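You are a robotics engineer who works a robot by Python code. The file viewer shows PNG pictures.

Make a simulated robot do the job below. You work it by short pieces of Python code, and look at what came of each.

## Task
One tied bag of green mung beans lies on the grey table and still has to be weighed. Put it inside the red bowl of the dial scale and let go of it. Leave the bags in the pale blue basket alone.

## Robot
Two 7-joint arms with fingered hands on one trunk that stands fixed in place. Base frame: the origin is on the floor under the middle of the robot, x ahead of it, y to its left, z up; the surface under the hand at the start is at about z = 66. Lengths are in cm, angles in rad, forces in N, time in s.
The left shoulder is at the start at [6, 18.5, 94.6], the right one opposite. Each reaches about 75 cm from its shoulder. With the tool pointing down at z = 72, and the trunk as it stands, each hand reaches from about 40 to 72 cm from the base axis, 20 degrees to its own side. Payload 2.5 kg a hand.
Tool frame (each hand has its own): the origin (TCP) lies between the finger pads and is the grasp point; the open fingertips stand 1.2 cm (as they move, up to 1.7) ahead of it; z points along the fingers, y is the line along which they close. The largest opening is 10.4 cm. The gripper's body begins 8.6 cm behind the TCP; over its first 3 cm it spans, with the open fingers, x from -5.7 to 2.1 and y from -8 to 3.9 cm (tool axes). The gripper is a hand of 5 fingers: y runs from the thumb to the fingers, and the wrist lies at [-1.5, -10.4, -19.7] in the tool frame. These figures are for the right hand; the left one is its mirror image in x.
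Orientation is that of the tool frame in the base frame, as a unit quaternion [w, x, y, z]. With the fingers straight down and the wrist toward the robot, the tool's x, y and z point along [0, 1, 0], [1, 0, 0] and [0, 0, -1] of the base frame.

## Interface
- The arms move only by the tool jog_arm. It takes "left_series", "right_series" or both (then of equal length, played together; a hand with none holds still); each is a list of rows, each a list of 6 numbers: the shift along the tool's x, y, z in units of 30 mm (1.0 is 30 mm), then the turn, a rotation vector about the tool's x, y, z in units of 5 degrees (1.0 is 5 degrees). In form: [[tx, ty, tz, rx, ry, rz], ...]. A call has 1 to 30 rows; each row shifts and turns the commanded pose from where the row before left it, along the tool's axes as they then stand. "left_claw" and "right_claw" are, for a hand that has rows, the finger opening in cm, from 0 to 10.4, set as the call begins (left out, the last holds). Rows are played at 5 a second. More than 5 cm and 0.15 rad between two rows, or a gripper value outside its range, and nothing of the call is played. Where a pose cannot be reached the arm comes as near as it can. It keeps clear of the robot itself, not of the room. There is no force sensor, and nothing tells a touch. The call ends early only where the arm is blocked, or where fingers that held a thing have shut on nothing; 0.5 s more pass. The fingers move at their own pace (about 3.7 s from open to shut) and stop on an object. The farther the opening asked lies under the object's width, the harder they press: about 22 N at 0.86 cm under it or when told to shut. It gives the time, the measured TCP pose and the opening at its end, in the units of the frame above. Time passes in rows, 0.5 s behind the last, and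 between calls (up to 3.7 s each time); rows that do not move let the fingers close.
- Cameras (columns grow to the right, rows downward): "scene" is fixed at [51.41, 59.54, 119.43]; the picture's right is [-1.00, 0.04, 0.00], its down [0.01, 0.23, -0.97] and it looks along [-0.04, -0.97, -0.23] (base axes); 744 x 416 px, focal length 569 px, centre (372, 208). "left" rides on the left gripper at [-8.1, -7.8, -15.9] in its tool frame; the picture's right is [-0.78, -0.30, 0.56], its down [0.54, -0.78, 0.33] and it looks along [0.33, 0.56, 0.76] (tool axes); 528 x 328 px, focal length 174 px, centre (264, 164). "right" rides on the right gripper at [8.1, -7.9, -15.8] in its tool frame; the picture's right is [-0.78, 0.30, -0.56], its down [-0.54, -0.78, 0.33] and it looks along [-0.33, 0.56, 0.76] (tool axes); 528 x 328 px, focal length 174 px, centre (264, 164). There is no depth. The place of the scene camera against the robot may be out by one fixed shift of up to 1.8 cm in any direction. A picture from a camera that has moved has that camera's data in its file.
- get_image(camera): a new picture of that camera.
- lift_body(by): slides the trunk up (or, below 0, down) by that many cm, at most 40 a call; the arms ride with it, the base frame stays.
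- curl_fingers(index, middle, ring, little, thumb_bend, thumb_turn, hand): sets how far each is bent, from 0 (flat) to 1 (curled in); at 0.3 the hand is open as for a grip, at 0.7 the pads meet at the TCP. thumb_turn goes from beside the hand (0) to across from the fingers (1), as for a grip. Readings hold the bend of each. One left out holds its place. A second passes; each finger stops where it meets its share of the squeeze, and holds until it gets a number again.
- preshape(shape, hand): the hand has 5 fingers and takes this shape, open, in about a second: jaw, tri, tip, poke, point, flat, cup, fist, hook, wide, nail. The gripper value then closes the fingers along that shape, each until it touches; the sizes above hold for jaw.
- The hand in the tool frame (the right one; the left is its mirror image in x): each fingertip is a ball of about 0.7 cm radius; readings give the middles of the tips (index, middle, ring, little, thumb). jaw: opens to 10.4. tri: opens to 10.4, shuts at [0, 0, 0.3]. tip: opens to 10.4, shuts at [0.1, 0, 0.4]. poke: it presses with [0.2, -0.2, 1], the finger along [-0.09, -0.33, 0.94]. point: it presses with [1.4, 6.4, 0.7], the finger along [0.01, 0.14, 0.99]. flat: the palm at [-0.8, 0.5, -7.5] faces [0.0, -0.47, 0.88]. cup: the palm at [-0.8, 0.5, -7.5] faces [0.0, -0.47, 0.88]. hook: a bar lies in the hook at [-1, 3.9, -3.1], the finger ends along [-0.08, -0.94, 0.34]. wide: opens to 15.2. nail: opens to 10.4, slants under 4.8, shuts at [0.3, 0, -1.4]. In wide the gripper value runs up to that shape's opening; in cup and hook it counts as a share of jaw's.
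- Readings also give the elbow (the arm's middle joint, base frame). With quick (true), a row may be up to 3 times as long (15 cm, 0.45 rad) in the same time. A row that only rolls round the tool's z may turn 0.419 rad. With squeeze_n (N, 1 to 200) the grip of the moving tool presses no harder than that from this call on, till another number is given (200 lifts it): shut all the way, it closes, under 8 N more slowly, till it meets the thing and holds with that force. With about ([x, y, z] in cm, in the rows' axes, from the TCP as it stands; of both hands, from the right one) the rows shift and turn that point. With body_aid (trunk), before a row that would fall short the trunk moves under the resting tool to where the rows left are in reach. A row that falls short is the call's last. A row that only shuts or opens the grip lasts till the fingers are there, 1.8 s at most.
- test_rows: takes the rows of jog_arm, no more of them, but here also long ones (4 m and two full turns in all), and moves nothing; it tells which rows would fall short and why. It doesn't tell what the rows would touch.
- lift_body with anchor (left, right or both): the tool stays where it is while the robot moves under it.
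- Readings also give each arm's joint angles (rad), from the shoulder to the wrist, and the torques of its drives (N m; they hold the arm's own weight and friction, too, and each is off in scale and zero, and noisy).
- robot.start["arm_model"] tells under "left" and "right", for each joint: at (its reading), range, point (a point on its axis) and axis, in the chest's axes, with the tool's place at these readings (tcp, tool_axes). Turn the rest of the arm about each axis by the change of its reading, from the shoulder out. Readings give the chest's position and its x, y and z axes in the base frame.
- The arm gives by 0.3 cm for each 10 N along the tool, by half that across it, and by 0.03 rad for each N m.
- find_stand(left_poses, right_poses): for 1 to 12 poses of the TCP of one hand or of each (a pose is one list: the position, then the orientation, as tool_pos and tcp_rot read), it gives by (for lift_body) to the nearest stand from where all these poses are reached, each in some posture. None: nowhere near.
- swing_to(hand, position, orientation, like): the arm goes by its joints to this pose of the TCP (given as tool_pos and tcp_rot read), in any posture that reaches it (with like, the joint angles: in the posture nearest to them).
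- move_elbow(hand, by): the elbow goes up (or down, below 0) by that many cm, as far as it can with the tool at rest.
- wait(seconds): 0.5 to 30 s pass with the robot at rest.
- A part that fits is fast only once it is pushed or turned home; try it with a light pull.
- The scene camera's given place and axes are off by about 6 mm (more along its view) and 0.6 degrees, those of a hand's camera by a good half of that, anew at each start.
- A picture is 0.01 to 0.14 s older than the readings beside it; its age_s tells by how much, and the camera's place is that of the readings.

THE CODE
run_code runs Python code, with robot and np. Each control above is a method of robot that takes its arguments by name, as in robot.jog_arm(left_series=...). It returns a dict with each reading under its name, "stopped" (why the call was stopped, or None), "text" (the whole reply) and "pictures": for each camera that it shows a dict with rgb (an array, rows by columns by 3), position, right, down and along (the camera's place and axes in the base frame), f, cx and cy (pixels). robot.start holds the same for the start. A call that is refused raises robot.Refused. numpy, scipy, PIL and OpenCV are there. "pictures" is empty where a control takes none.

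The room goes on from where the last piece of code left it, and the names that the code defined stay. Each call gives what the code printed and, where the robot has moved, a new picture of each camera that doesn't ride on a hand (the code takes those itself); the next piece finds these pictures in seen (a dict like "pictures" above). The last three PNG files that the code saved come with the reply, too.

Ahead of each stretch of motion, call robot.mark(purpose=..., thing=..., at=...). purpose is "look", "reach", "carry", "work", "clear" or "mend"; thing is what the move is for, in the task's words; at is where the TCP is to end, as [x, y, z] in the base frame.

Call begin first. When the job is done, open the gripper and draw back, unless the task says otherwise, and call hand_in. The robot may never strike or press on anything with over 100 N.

Request:
begin()

```text
The code runs in /workdir/runs/start0.
time_s: 0.0
left_tool_pos: [49.38, 7.88, 110.62]
left_tcp_rot: [-0.001, 0.707, 0.707, 0.0]
left_opening: 10.33
left_shape: jaw
left_bend: [0.3, 0.3, 0.3, 0.3, 0.3, 0.97]
left_fingertips: [[-0.64, 5.85, 0.34], [1.11, 5.97, 0.34], [2.8, 6.02, -0.01], [4.22, 5.63, -1.88], [-0.03, -5.89, 0.26]]
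left_joint angles: [2.133, 0.143, -0.873, 0.873, 1.025, -2.014, 0.574]
left_joint torques: [9.46, 0.52, 1.39, 1.27, -0.43, 0.51, 0.08]
left_elbow: [28.2, 21.0, 110.15]
right_tool_pos: [38.31, -36.65, 107.58]
right_tcp_rot: [-0.002, 0.707, 0.707, 0.0]
right_opening: 10.38
right_shape: jaw
right_bend: [0.3, 0.3, 0.3, 0.3, 0.3, 0.97]
right_fingertips: [[0.5, 5.78, 0.27], [-1.15, 5.86, 0.52], [-2.81, 5.94, 0.04], [-4.29, 5.72, -1.94], [0.0, -5.87, 0.19]]
right_joint angles: [0.072, 2.265, 0.452, 1.335, 2.18, -1.492, 0.093]
right_joint torques: [3.9, 6.36, 2.9, -2.6, -0.08, 0.77, -0.1]
right_elbow: [6.47, -38.7, 112.94]
trunk travel left (down, up): [-50.1, 34.9]
chest position: [0.36, -0.09, 94.55]
chest axes: [[1.0, 0.0, -0.0032], [0.0, 1.0, 0.0015], [0.0032, -0.0015, 1.0]]
at 0 s; pictures: scene
```

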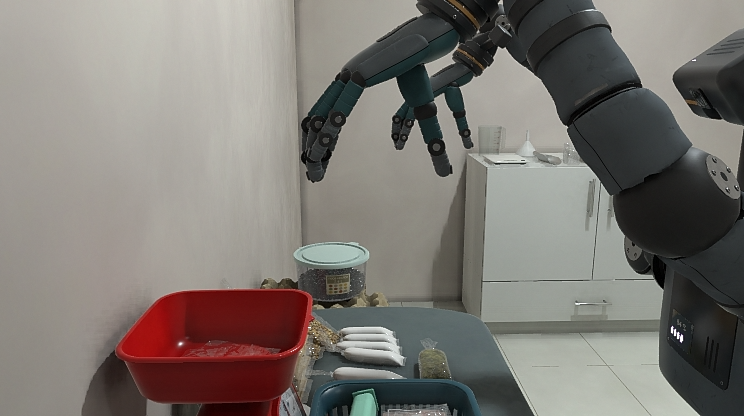

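```python
from PIL import Image
import cv2
print(robot.start.keys())
P={}
for c in ['scene','left','right']:
    r=robot.get_image(camera=c)
    p=r['pictures'][c]; P[c]=p
    print(c,{k:v for k,v in p.items() if k!='rgb'})
    im=Image.fromarray(p['rgb']); im=im.resize((im.width*2,im.height*2),Image.LANCZOS); im.save(c+'0.png')
print(robot.start['arm_model'])
```

```text
dict_keys(['stopped', 'text', 'time_s', 'left_tool_pos', 'left_tcp_rot', 'left_opening', 'left_shape', 'left_bend', 'left_fingertips', 'left_joint angles', 'left_joint torques', 'left_elbow', 'right_tool_pos', 'right_tcp_rot', 'right_opening', 'right_shape', 'right_bend', 'right_fingertips', 'right_joint angles', 'right_joint torques', 'right_elbow', 'trunk travel left (down, up)', 'chest position', 'chest axes', 'pictures', 'arm_model'])
scene {'position': array([ 51.41,  59.54, 119.43]), 'right': array([-0.9993,  0.0384,  0.    ]), 'down': array([ 0.0088,  0.2282, -0.9736]), 'along': array([-0.0374, -0.9729, -0.2283]), 'f': 568.6, 'cx': 372.0, 'cy': 208.0, 'age_s': 0.129}
left {'position': array([ 41.7 ,  -0.14, 126.6 ]), 'right': array([-0.298 , -0.7763, -0.5555]), 'down': array([-0.7769,  0.5353, -0.3313]), 'along': array([ 0.5546,  0.3328, -0.7626]), 'f': 174.3, 'cx': 264.0, 'cy': 164.0, 'age_s': 0.024}
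right {'position': array([ 30.53, -28.45, 123.35]), 'right': array([ 0.2965, -0.7756,  0.5573]), 'down': array([-0.7774, -0.535 , -0.3311]), 'along': array([ 0.5548, -0.3351, -0.7615]), 'f': 174.3, 'cx': 264.0, 'cy': 164.0, 'age_s': 0.032}
{'left': {'at': [2.13262, 0.14294, -0.87179, 0.87319, 1.02364, -2.01481, 0.57334], 'range': [[-1.15192, 2.96706], [-0.40143, 2.56563], [-2.56563, 2.56563], [0.03491, 2.51327], [-2.86234, 2.86234], [-2.00713, 2.00713], [-3.00197, 3.00197]], 'point': [[5.7, 12.62, 0.0], [5.7, 18.64, -0.01], [12.47, 19.8, 4.28], [27.77, 20.99, 15.49], [32.18, 18.2, 22.08], [38.13, 9.74, 35.99], [41.46, 9.73, 31.61]], 'axis': [[0.0, -1.0, 0.0015], [-0.5354, 0.0013, 0.8446], [-0.836, -0.1432, -0.5297], [0.4872, -0.6377, -0.5966], [-0.3436, 0.4881, -0.8023], [-0.4322, -0.8407, -0.3263], [-0.6053, 0.0023, 0.796]], 'slides': [False, False, False, False, False, False, False], 'tcp': [48.66, 8.18, 16.32], 'tool_axes': [[0.0005, 1.0, -0.0025], [1.0, -0.0005, 0.0044], [0.0044, -0.0025, -1.0]]}, 'right': {'at': [0.07191, 2.26509, 0.45169, 1.335, 2.17939, -1.49313, 0.09215], 'range': [[-1.15192, 2.96706], [-0.40143, 2.56563], [-2.56563, 2.56563], [0.03491, 2.51327], [-2.86234, 2.86234], [-2.00713, 2.00713], [-3.00197, 3.00197]], 'point': [[5.7, -12.34, 0.03], [5.7, -18.36, 0.04], [5.31, -24.58, 5.22], [6.15, -38.53, 18.1], [12.47, -39.39, 23.56], [26.98, -37.78, 32.92], [30.32, -37.79, 28.55]], 'axis': [[0.0, -1.0, 0.0015], [-0.9972, -0.0001, -0.075], [-0.048, -0.7676, 0.6391], [-0.4871, 0.5766, 0.6559], [0.8367, 0.0928, 0.5398], [0.0731, -0.9956, 0.0578], [0.6061, -0.0017, -0.7954]], 'slides': [False, False, False, False, False, False, False], 'tcp': [37.53, -36.32, 13.25], 'tool_axes': [[0.0001, 1.0, -0.0021], [1.0, -0.0001, 0.0054], [0.0054, -0.0021, -1.0]]}}
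at 0 s; pictures: scene0.png, left0.png, right0.png
```

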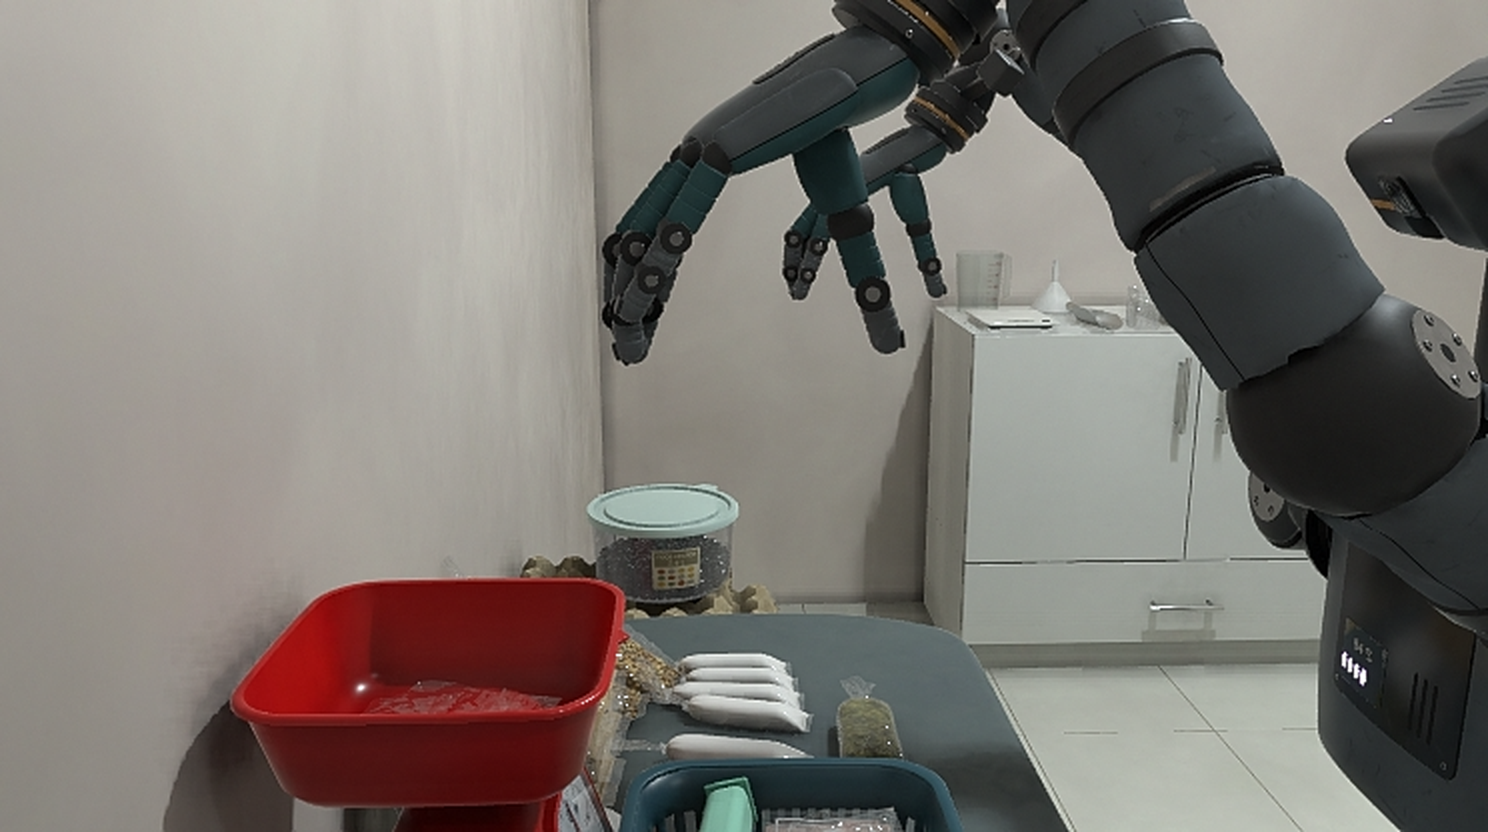

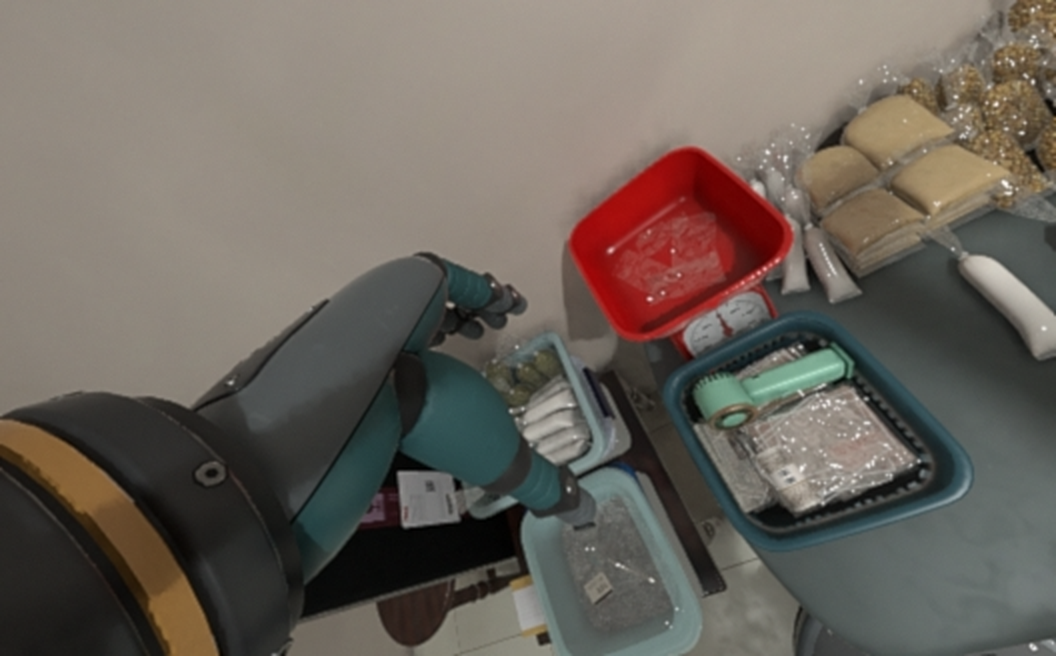

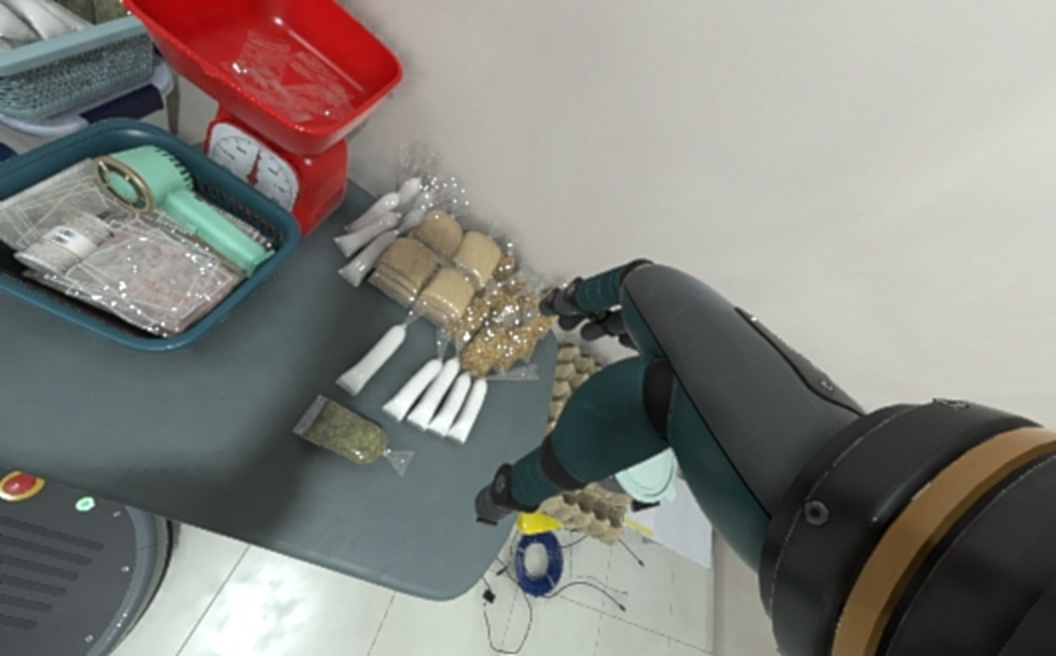

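```python
def ray(p,u,v):
    d=p['along']+p['right']*(u-p['cx'])/p['f']+p['down']*(v-p['cy'])/p['f']
    return np.array(p['position']),d/np.linalg.norm(d)
def onz(p,u,v,z):
    o,d=ray(p,u,v); return o+d*(z-o[2])/d[2]
def tri(*obs):
    A=np.zeros((3,3));b=np.zeros(3);R=[]
    for p,u,v in obs:
        o,d=ray(p,u,v);M=np.eye(3)-np.outer(d,d);A+=M;b+=M@o;R.append((o,M))
    x=np.linalg.solve(A,b)
    return x.round(2),[round(float(np.linalg.norm(M@(x-o))),2) for o,M in R]
def proj(p,x):
    d=np.array(x)-p['position'];z=d@p['along']
    return np.array([p['cx']+p['f']*(d@p['right'])/z,p['cy']+p['f']*(d@p['down'])/z])
def crop(p,box,s,name):
    im=Image.fromarray(p['rgb']).crop(box); im=im.resize((im.width*s,im.height*s),Image.BICUBIC); im.save(name)
crop(P['scene'],(380,320,500,400),10,'a.png')
crop(P['right'],(130,170,250,250),10,'b.png')
print(tri((P['scene'],429,349),(P['right'],193,227)))
for z in (66,68):
  for uv in [(147,215),(160,198),(172.5,215),(193,227),(204,232)]:
    print(z,uv,onz(P['right'],*uv,z).round(1))
```

```text
(array([ 37.43, -38.7 ,  69.03]), [0.61, 0.61])
66 (147, 215) [ 36.5 -27.1  66. ]
66 (160, 198) [ 41.7 -27.3  66. ]
66 (172.5, 215) [ 39.1 -32.7  66. ]
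66 (193, 227) [ 38.4 -39.4  66. ]
66 (204, 232) [ 38.4 -43.1  66. ]
68 (147, 215) [ 36.3 -27.1  68. ]
68 (160, 198) [ 41.3 -27.3  68. ]
68 (172.5, 215) [ 38.8 -32.5  68. ]
68 (193, 227) [ 38.2 -39.1  68. ]
68 (204, 232) [ 38.2 -42.6  68. ]
at 0 s; pictures: a.png, b.png
```

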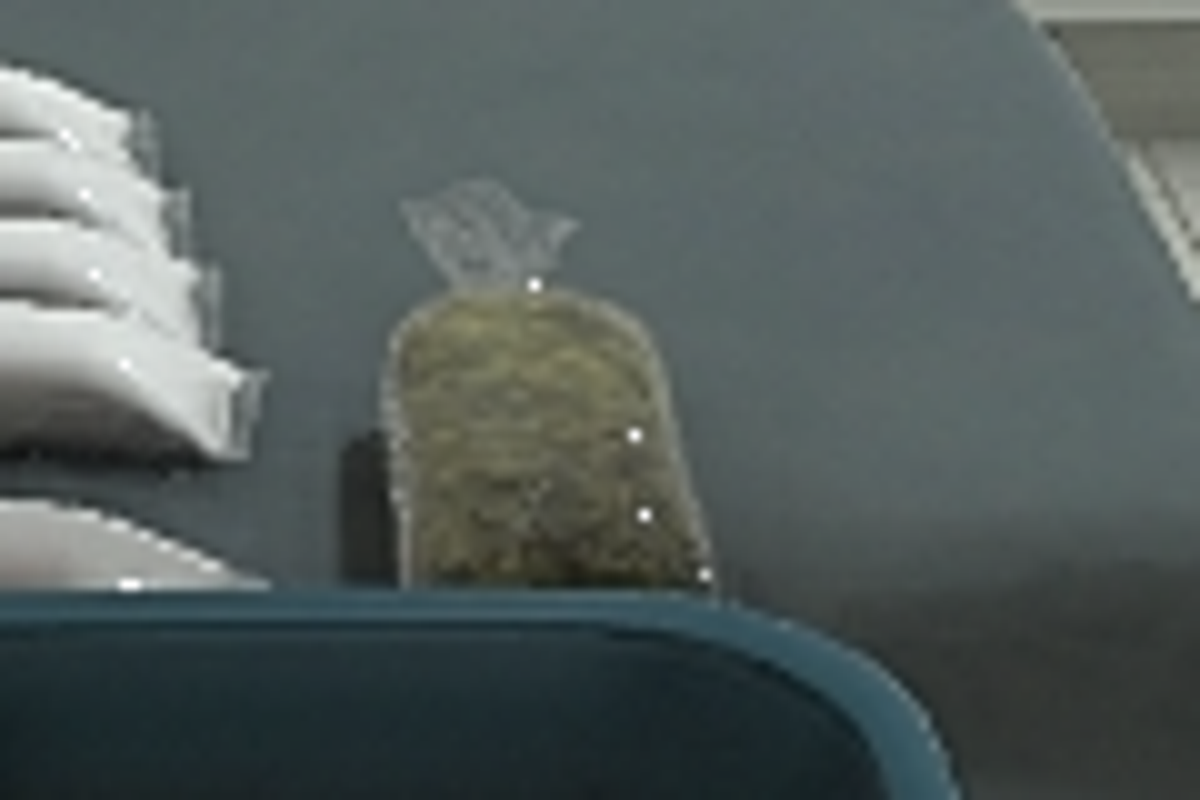

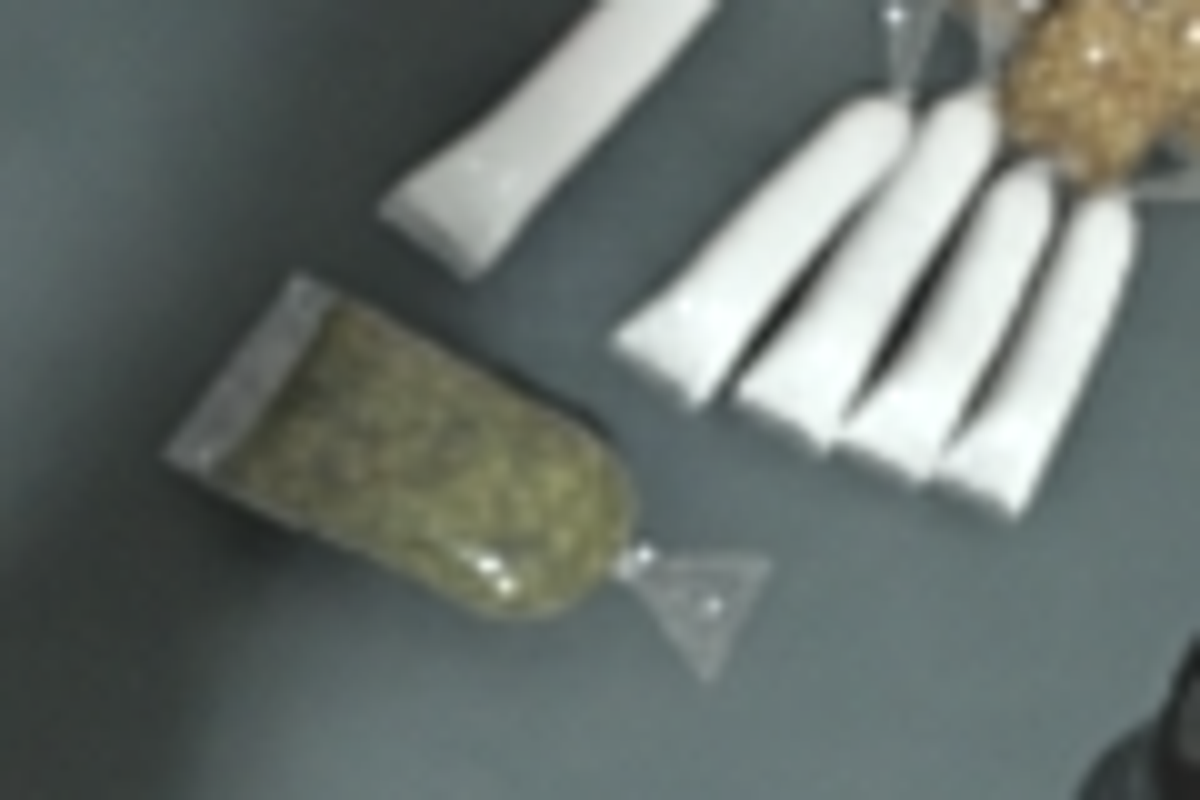

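```python
R=P['right'];S=P['scene'];L=P['left']
def b(u,v): return 130+u/10-.5,170+v/10-.5
def a(u,v): return 380+u/10-.5,320+v/10-.5
for n,uv in dict(t1a=(378,208),t1b=(472,282),t2a=(610,343),t2b=(698,410),t3=(825,455),t5=(1018,520),c1=(165,458),c2=(298,272),neck=(625,565),side1=(560,410),side2=(470,612),s3=(440,350),s4=(350,548)).items():
    print(n,onz(R,*b(*uv),67).round(1),onz(R,*b(*uv),68).round(1))
print('tube2 corner',tri((S,*a(245,458)),(R,*b(610,343))),tri((S,*a(265,372)),(R,*b(698,410))),tri((S,*a(150,110)),(R,*b(1018,520))))
print('frill',tri((S,*a(400,203)),(R,*b(770,562))),tri((S,*a(580,222)),(R,*b(710,682))))
crop(S,(100,270,330,416),5,'a.png')
crop(R,(40,0,220,130),6,'b.png')
crop(L,(270,60,420,190),7,'c.png')
```

```text
t1a [ 44.3 -27.7  67. ] [ 44.  -27.7  68. ]
t1b [ 43.6 -31.   67. ] [ 43.4 -31.   68. ]
t2a [ 43.8 -35.3  67. ] [ 43.6 -35.2  68. ]
t2b [ 43.2 -38.6  67. ] [ 43.  -38.4  68. ]
t3 [ 43.7 -42.8  67. ] [ 43.4 -42.5  68. ]
t5 [ 44.6 -49.6  67. ] [ 44.3 -49.2  68. ]
c1 [ 36.2 -27.   67. ] [ 36.1 -27.   68. ]
c2 [ 41.8 -27.   67. ] [ 41.6 -27.   68. ]
neck [ 38.4 -38.9  67. ] [ 38.3 -38.7  68. ]
side1 [ 41.5 -35.   67. ] [ 41.3 -34.9  68. ]
side2 [ 35.8 -35.7  67. ] [ 35.7 -35.6  68. ]
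s3 [ 41.5 -31.3  67. ] [ 41.3 -31.2  68. ]
s4 [ 36.  -32.1  67. ] [ 35.9 -32.   68. ]
tube2 corner (array([ 42.73, -34.96,  67.93]), [0.84, 0.84]) (array([ 42.09, -38.16,  67.97]), [0.88, 0.88]) (array([ 43.38, -48.82,  68.31]), [0.84, 0.84])
frill (array([ 39.  , -41.85,  69.48]), [0.75, 0.75]) (array([ 35.54, -41.95,  68.94]), [0.83, 0.83])
at 0 s; pictures: a.png, b.png, c.png
```

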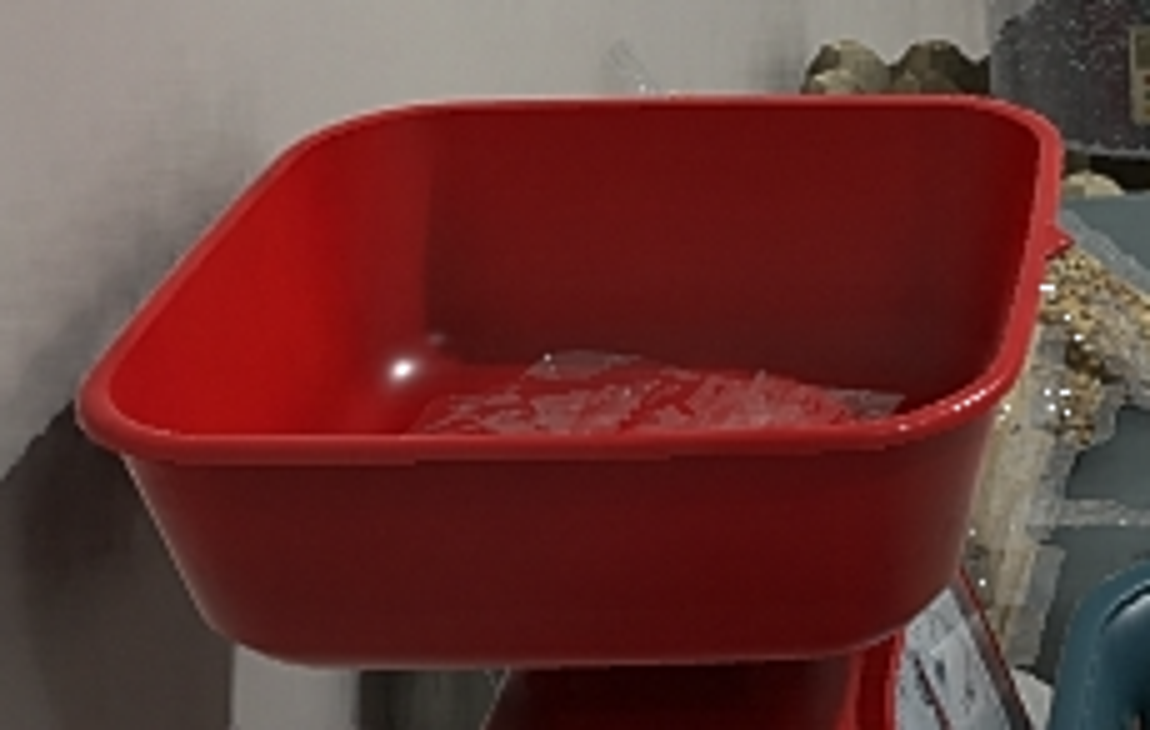

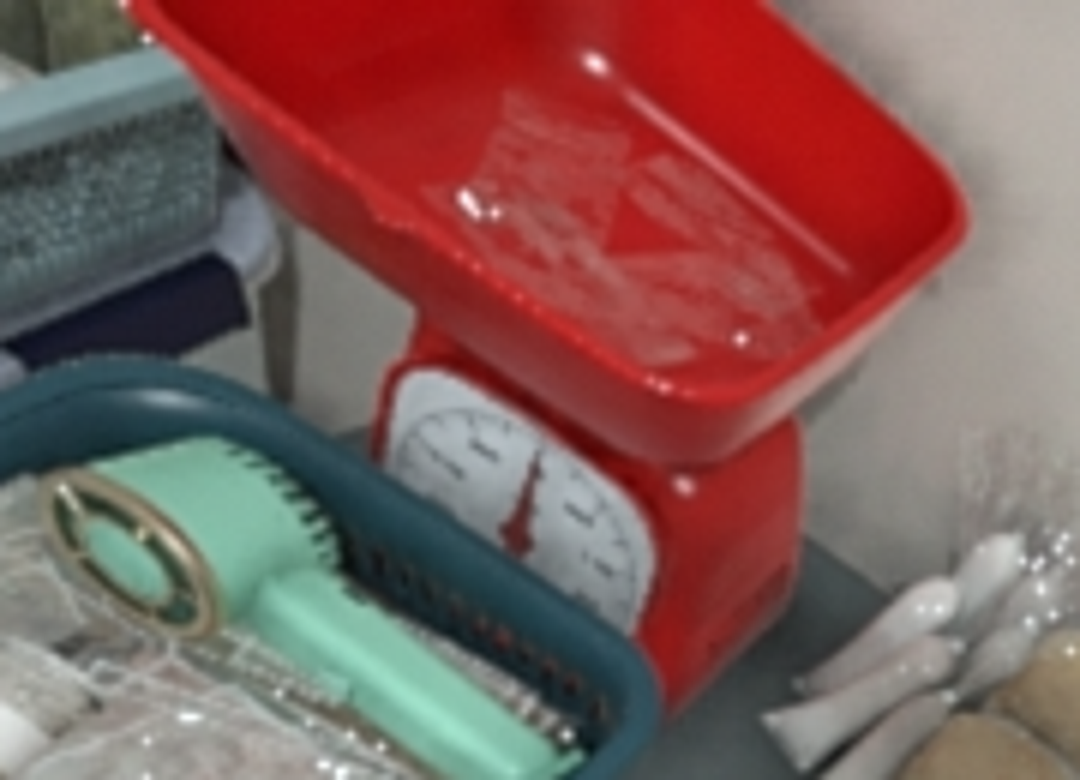

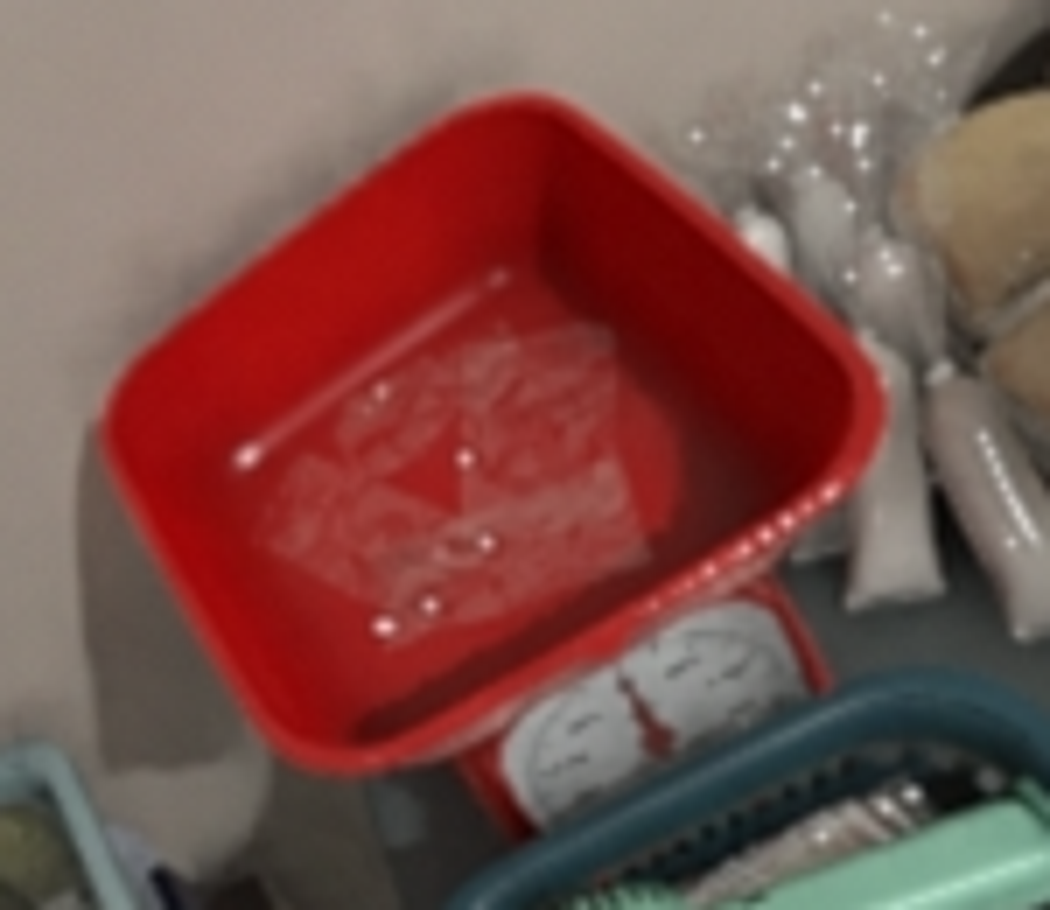

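```python
def A(u,v): return 100+u/5-.5,270+v/5-.5
def B(u,v): return 40+u/6-.5,v/6-.5
def C(u,v): return 270+u/7-.5,60+v/7-.5
print('tri gap',tri((L,*C(462,515)),(R,*B(607,252))), tri((L,*C(385,480)),(R,*B(628,190))))
print('dial',tri((L,*C(657,742)),(R,*B(517,540))))
print('sheet corner',tri((L,*C(260,535)),(R,*B(505,90))))
def ortho(p,z,xr,yr,s):
    xs=np.arange(xr[1],xr[0],-1/s); ys=np.arange(yr[1],yr[0],-1/s)
    X,Y=np.meshgrid(xs,ys,indexing='ij')
    D=np.stack([X,Y,np.full_like(X,z)],-1)-p['position']
    Z=D@p['along']
    U=(p['cx']+p['f']*(D@p['right'])/Z).astype(np.float32);V=(p['cy']+p['f']*(D@p['down'])/Z).astype(np.float32)
    im=cv2.remap(np.ascontiguousarray(p['rgb']),U,V,cv2.INTER_CUBIC)
    for x in range(int(np.ceil(xr[0]/5))*5,int(xr[1])+1,5):
        r=int((xr[1]-x)*s); cv2.line(im,(0,r),(8,r),(255,255,0),1); cv2.putText(im,str(x),(10,r+4),0,.4,(255,255,0))
        for y in range(int(np.ceil(yr[0]/5))*5,int(yr[1])+1,5):
            c=int((yr[1]-y)*s); cv2.circle(im,(c,r),1,(255,255,0),-1)
    for y in range(int(np.ceil(yr[0]/5))*5,int(yr[1])+1,5):
        c=int((yr[1]-y)*s); cv2.putText(im,str(y),(c-8,12),0,.4,(255,255,0))
    return im
rows=[np.hstack([ortho(p,z,(45,80),(-20,18),12) for p in (S,L,R)]) for z in (87,89,91)]
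Image.fromarray(np.vstack(rows)).save('o.png')
```

```text
tri gap (array([67.47, -3.84, 84.84]), [0.19, 0.19]) (array([70.63, -2.45, 85.07]), [0.28, 0.28])
dial (array([59.93, -5.24, 75.04]), [0.22, 0.22])
sheet corner (array([71.58,  2.7 , 84.8 ]), [0.11, 0.11])
at 0 s; pictures: o.png
```

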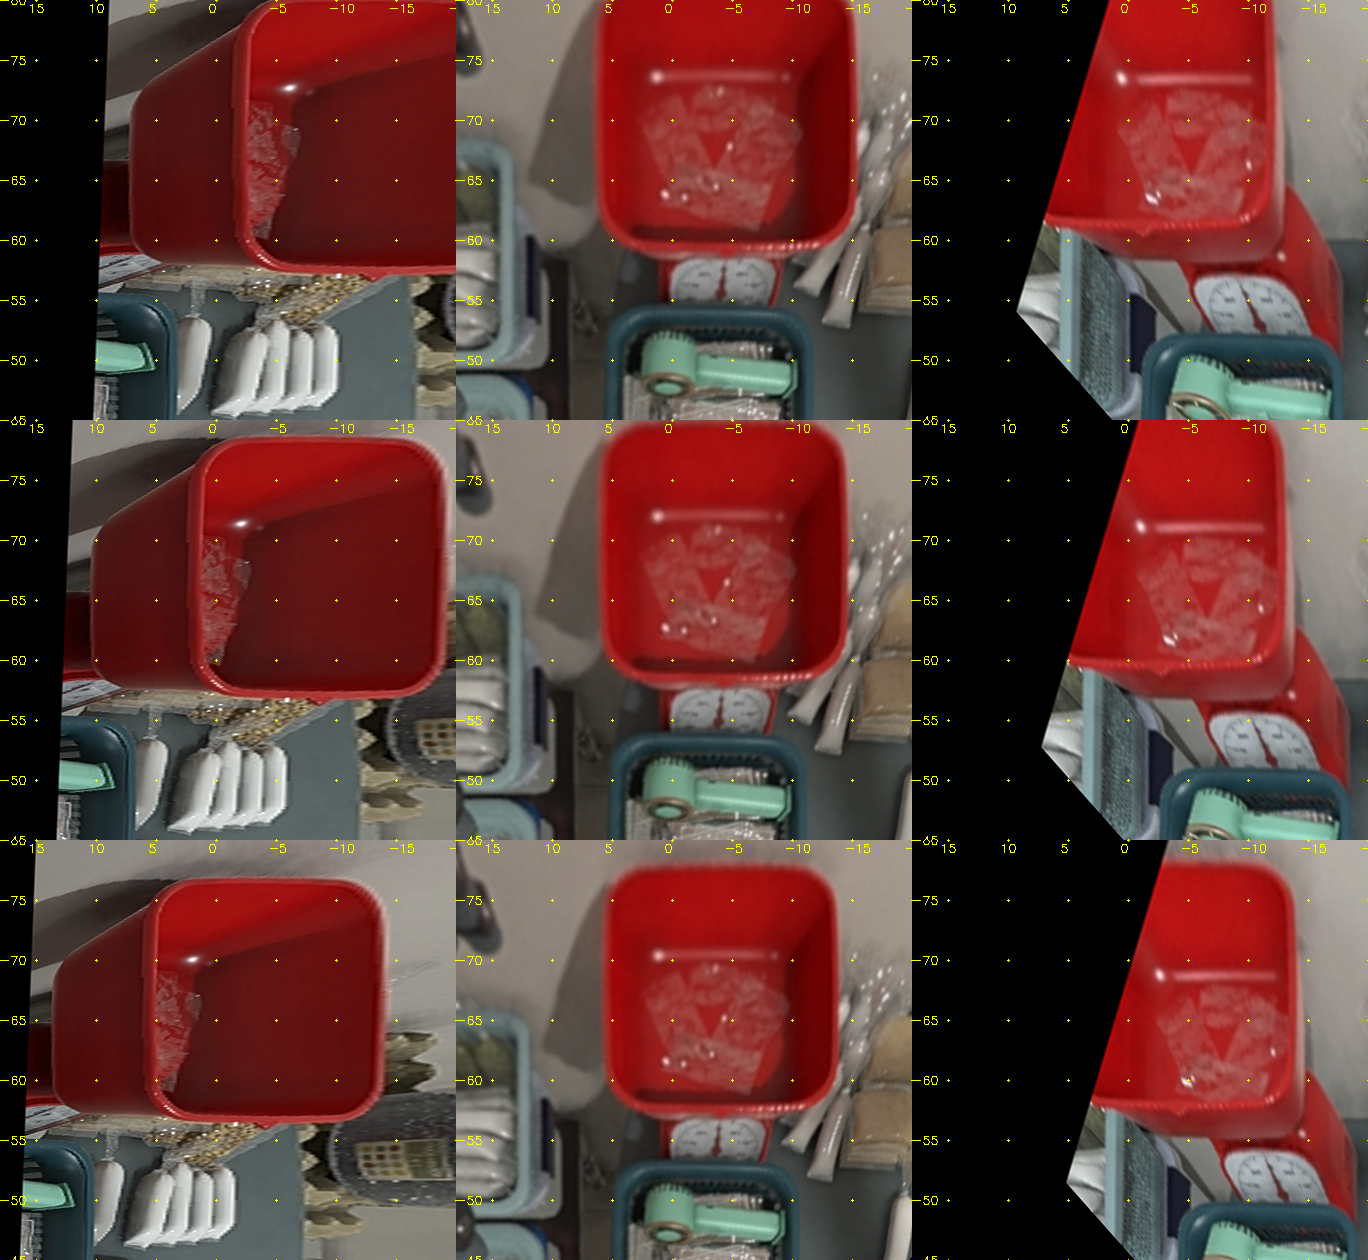

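```python
from scipy.spatial.transform import Rotation as Rot, Slerp
def q2R(q): return Rot.from_quat([q[1],q[2],q[3],q[0]])
def R2q(r):
    q=r.as_quat(); return [float(q[3]),float(q[0]),float(q[1]),float(q[2])]
DOWN=Rot.from_matrix(np.array([[0,1,0],[1,0,0],[0,0,-1]]).T)
def ori(yaw=0,tilt=0): return Rot.from_euler('z',yaw,degrees=True)*Rot.from_euler('y',-tilt,degrees=True)*DOWN
def to_rows(p0,R0,poses):
    rows=[];p=np.array(p0,float);r=R0
    for pn,rn in poses:
        t=r.inv().apply(np.array(pn)-p)/3
        w=np.degrees((r.inv()*rn).as_rotvec())/5
        rows.append([float(x) for x in (*t,*w)]);p=np.array(pn,float);r=rn
    return rows
def line(p0,R0,p1,R1,n):
    sl=Slerp([0,1],Rot.concatenate([R0,R1]));out=[]
    for i in range(1,n+1):
        s=.5-.5*np.cos(np.pi*i/n)
        out.append((np.array(p0)*(1-s)+np.array(p1)*s,sl(min(s,1))))
    return out
st=robot.start
p0=st['right_tool_pos'];R0=q2R(st['right_tcp_rot'])
print(ori(0,20).apply([0,0,1]))
g=[38.4,-33,68]
poses=line(p0,R0,g,ori(),10)+line(g,ori(),[42,-30,96],ori(5,5),6)+line([42,-30,96],ori(5,5),[66,-4.5,97],ori(22,20),8)+line([66,-4.5,97],ori(22,20),[66.8,-4,87.3],ori(22,16),4)
print(robot.test_rows(right_series=to_rows(p0,R0,poses))['text'])
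print(robot.find_stand(right_poses=[g+R2q(ori()),[66,-4.5,97]+R2q(ori(22,20)),[66.8,-4,87.3]+R2q(ori(22,16))])['text'])
```

```text
[ 0.34202014  0.         -0.93969262]
every row is in reach
right fingertips at the last pose, as now bent (base frame): [[71.7, -1.3, 88.6], [72.4, -2.8, 88.5], [72.9, -4.4, 88.9], [72.8, -6.1, 90.7], [61.4, -6.0, 85.5]]
by: 10.0
at 0 s; pictures: scene
```

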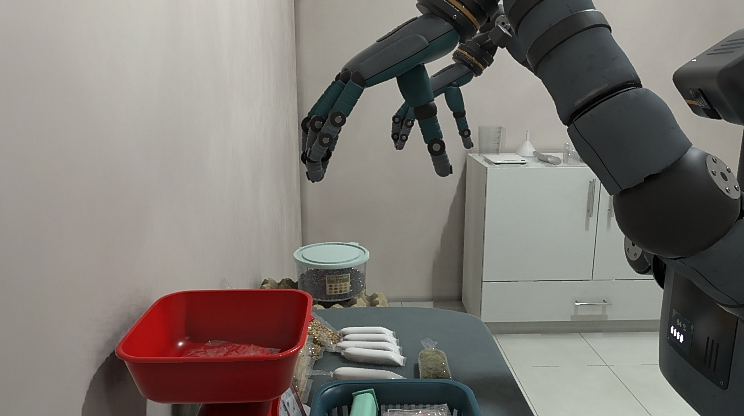

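```python
robot.mark(purpose="reach",thing="tied bag of green mung beans",at=[38.4,-33,67.8])
pre=np.array([38.4,-33.1,76.0])
r=robot.jog_arm(right_series=to_rows(p0,R0,line(p0,R0,pre,ori(),13)),right_claw=7.6)
print(r['text'])
def pics(tag,cams=('scene','right')):
    out={}
    for c in cams:
        p=robot.get_image(camera=c)['pictures'][c]; out[c]=p
        im=Image.fromarray(p['rgb']); im.resize((im.width*2,im.height*2),Image.LANCZOS).save(f'{c}{tag}.png')
    return out
P1=pics(1)
```

```text
time_s: 3.7
left_tool_pos: [49.35, 7.89, 110.6]
left_tcp_rot: [-0.002, 0.707, 0.707, 0.0]
left_opening: 10.33
left_shape: jaw
left_bend: [0.3, 0.3, 0.3, 0.3, 0.3, 0.97]
left_fingertips: [[-0.64, 5.85, 0.34], [1.11, 5.97, 0.34], [2.8, 6.02, -0.01], [4.22, 5.63, -1.88], [-0.03, -5.89, 0.26]]
left_joint angles: [2.133, 0.143, -0.873, 0.874, 1.025, -2.016, 0.572]
left_joint torques: [9.36, 0.33, 1.43, 1.29, -0.43, 0.51, 0.07]
left_elbow: [28.2, 21.0, 110.15]
right_tool_pos: [38.39, -33.07, 76.09]
right_tcp_rot: [-0.002, 0.707, 0.707, 0.0]
right_opening: 7.41
right_shape: jaw
right_bend: [0.41, 0.41, 0.4, 0.44, 0.42, 0.99]
right_fingertips: [[0.59, 4.51, 0.39], [-1.11, 4.54, 0.43], [-2.62, 4.58, -0.01], [-4.25, 4.33, -1.26], [-0.01, -4.61, 0.32]]
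right_joint angles: [0.543, 1.81, -0.614, 2.22, 1.304, -0.859, 0.686]
right_joint torques: [3.78, 6.41, 4.2, -0.64, -0.33, 0.58, -0.08]
right_elbow: [4.59, -45.16, 99.82]
right joints allow a turn about the tool's z of: [1.047, -3.491]
trunk travel left (down, up): [-50.1, 34.9]
chest position: [0.35, -0.1, 94.55]
chest axes: [[1.0, 0.0, -0.0031], [0.0, 1.0, 0.0016], [0.0031, -0.0016, 1.0]]
at 4 s; pictures: scene, scene1.png, right1.png
```

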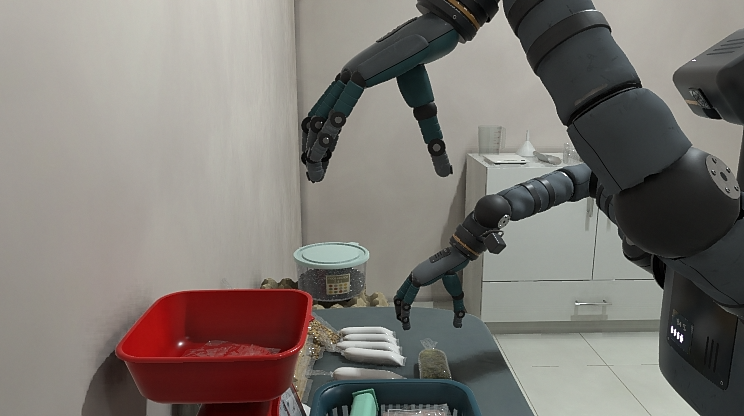

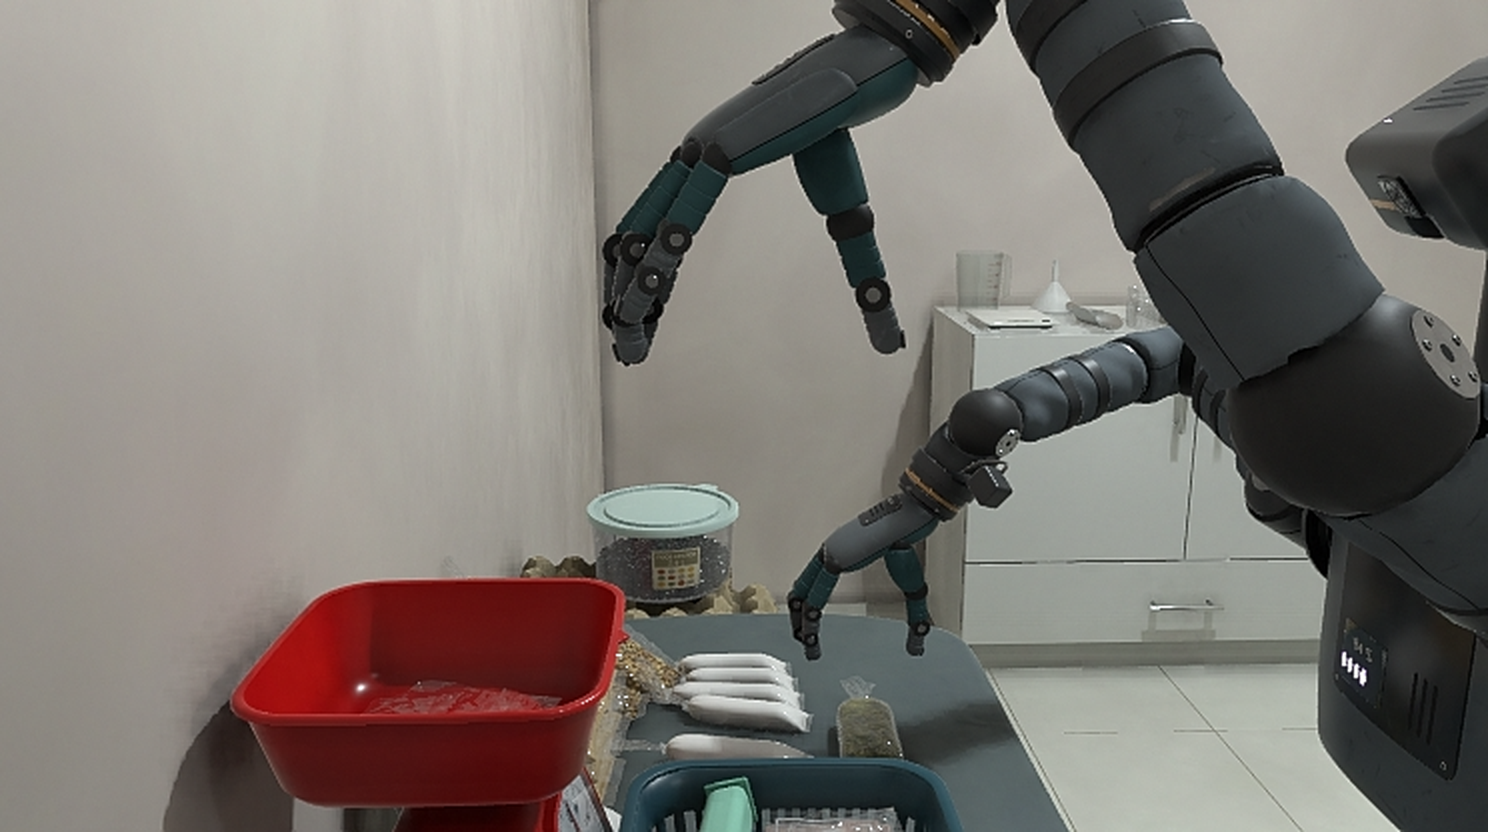

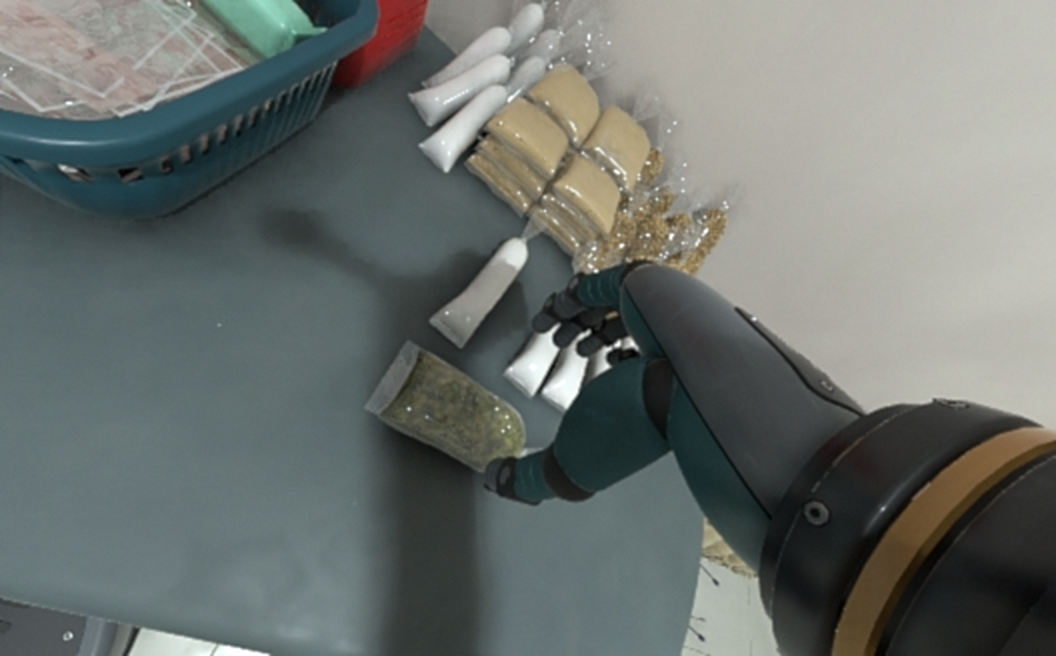

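```python
R1=P1['right'];S1=P1['scene']
def h(u,v): return u/2-.5,v/2-.5
print('c1',tri((R,*b(165,458)),(R1,*h(364,408))))
print('c2',tri((R,*b(298,272)),(R1,*h(409,340))))
print('t1a',tri((R,*b(378,208)),(R1,*h(429,321))))
print('t1b',tri((R,*b(472,282)),(R1,*h(461,349))))
print('t2a',tri((R,*b(610,343)),(R1,*h(503,374))),tri((S,*a(245,458)),(R1,*h(503,374))))
print('t2b',tri((R,*b(698,410)),(R1,*h(531,399))),tri((S,*a(265,372)),(R1,*h(531,399))))
Rr=q2R(r['right_tcp_rot']);tips=Rr.apply(r['right_fingertips'])+r['right_tool_pos']
print(tips.round(1));print([proj(S1,t).round(1) for t in tips]);print([(proj(R1,t)*2+1).round(1) for t in tips])
crop(S1,(380,290,500,390),10,'a.png')
rows=[np.hstack([ortho(p,z,(30,50),(-46,-22),20) for p in (R,R1)]) for z in (66.5,68)]
Image.fromarray(np.vstack(rows)).save('o.png')
crop(R1,(170,150,290,250),10,'b.png')
```

```text
c1 (array([ 36.31, -26.98,  66.03]), [0.04, 0.04])
c2 (array([ 41.7 , -27.03,  67.18]), [0.06, 0.06])
t1a (array([ 44.48, -27.73,  66.07]), [0.02, 0.02])
t1b (array([ 43.73, -31.06,  66.28]), [0.03, 0.03])
t2a (array([ 43.97, -35.46,  66.01]), [0.07, 0.07]) (array([ 42.32, -34.34,  68.27]), [0.43, 0.43])
t2b (array([ 43.28, -38.8 ,  66.15]), [0.12, 0.12]) (array([ 41.66, -37.37,  68.38]), [0.43, 0.43])
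[[ 42.9 -32.5  75.7]
 [ 42.9 -34.2  75.6]
 [ 43.  -35.7  76.1]
 [ 42.7 -37.3  77.3]
 [ 33.8 -33.1  75.8]]
[array([400.3, 330.5]), array([399.3, 326.6]), array([398.4, 320.8]), array([399.1, 310.7]), array([451.4, 327.7])]
[array([536. , 327.5]), array([556.2, 341.6]), array([578.1, 351.2]), array([609.3, 362.1]), array([492.6, 480.5])]
at 4 s; pictures: a.png, o.png, b.png
```

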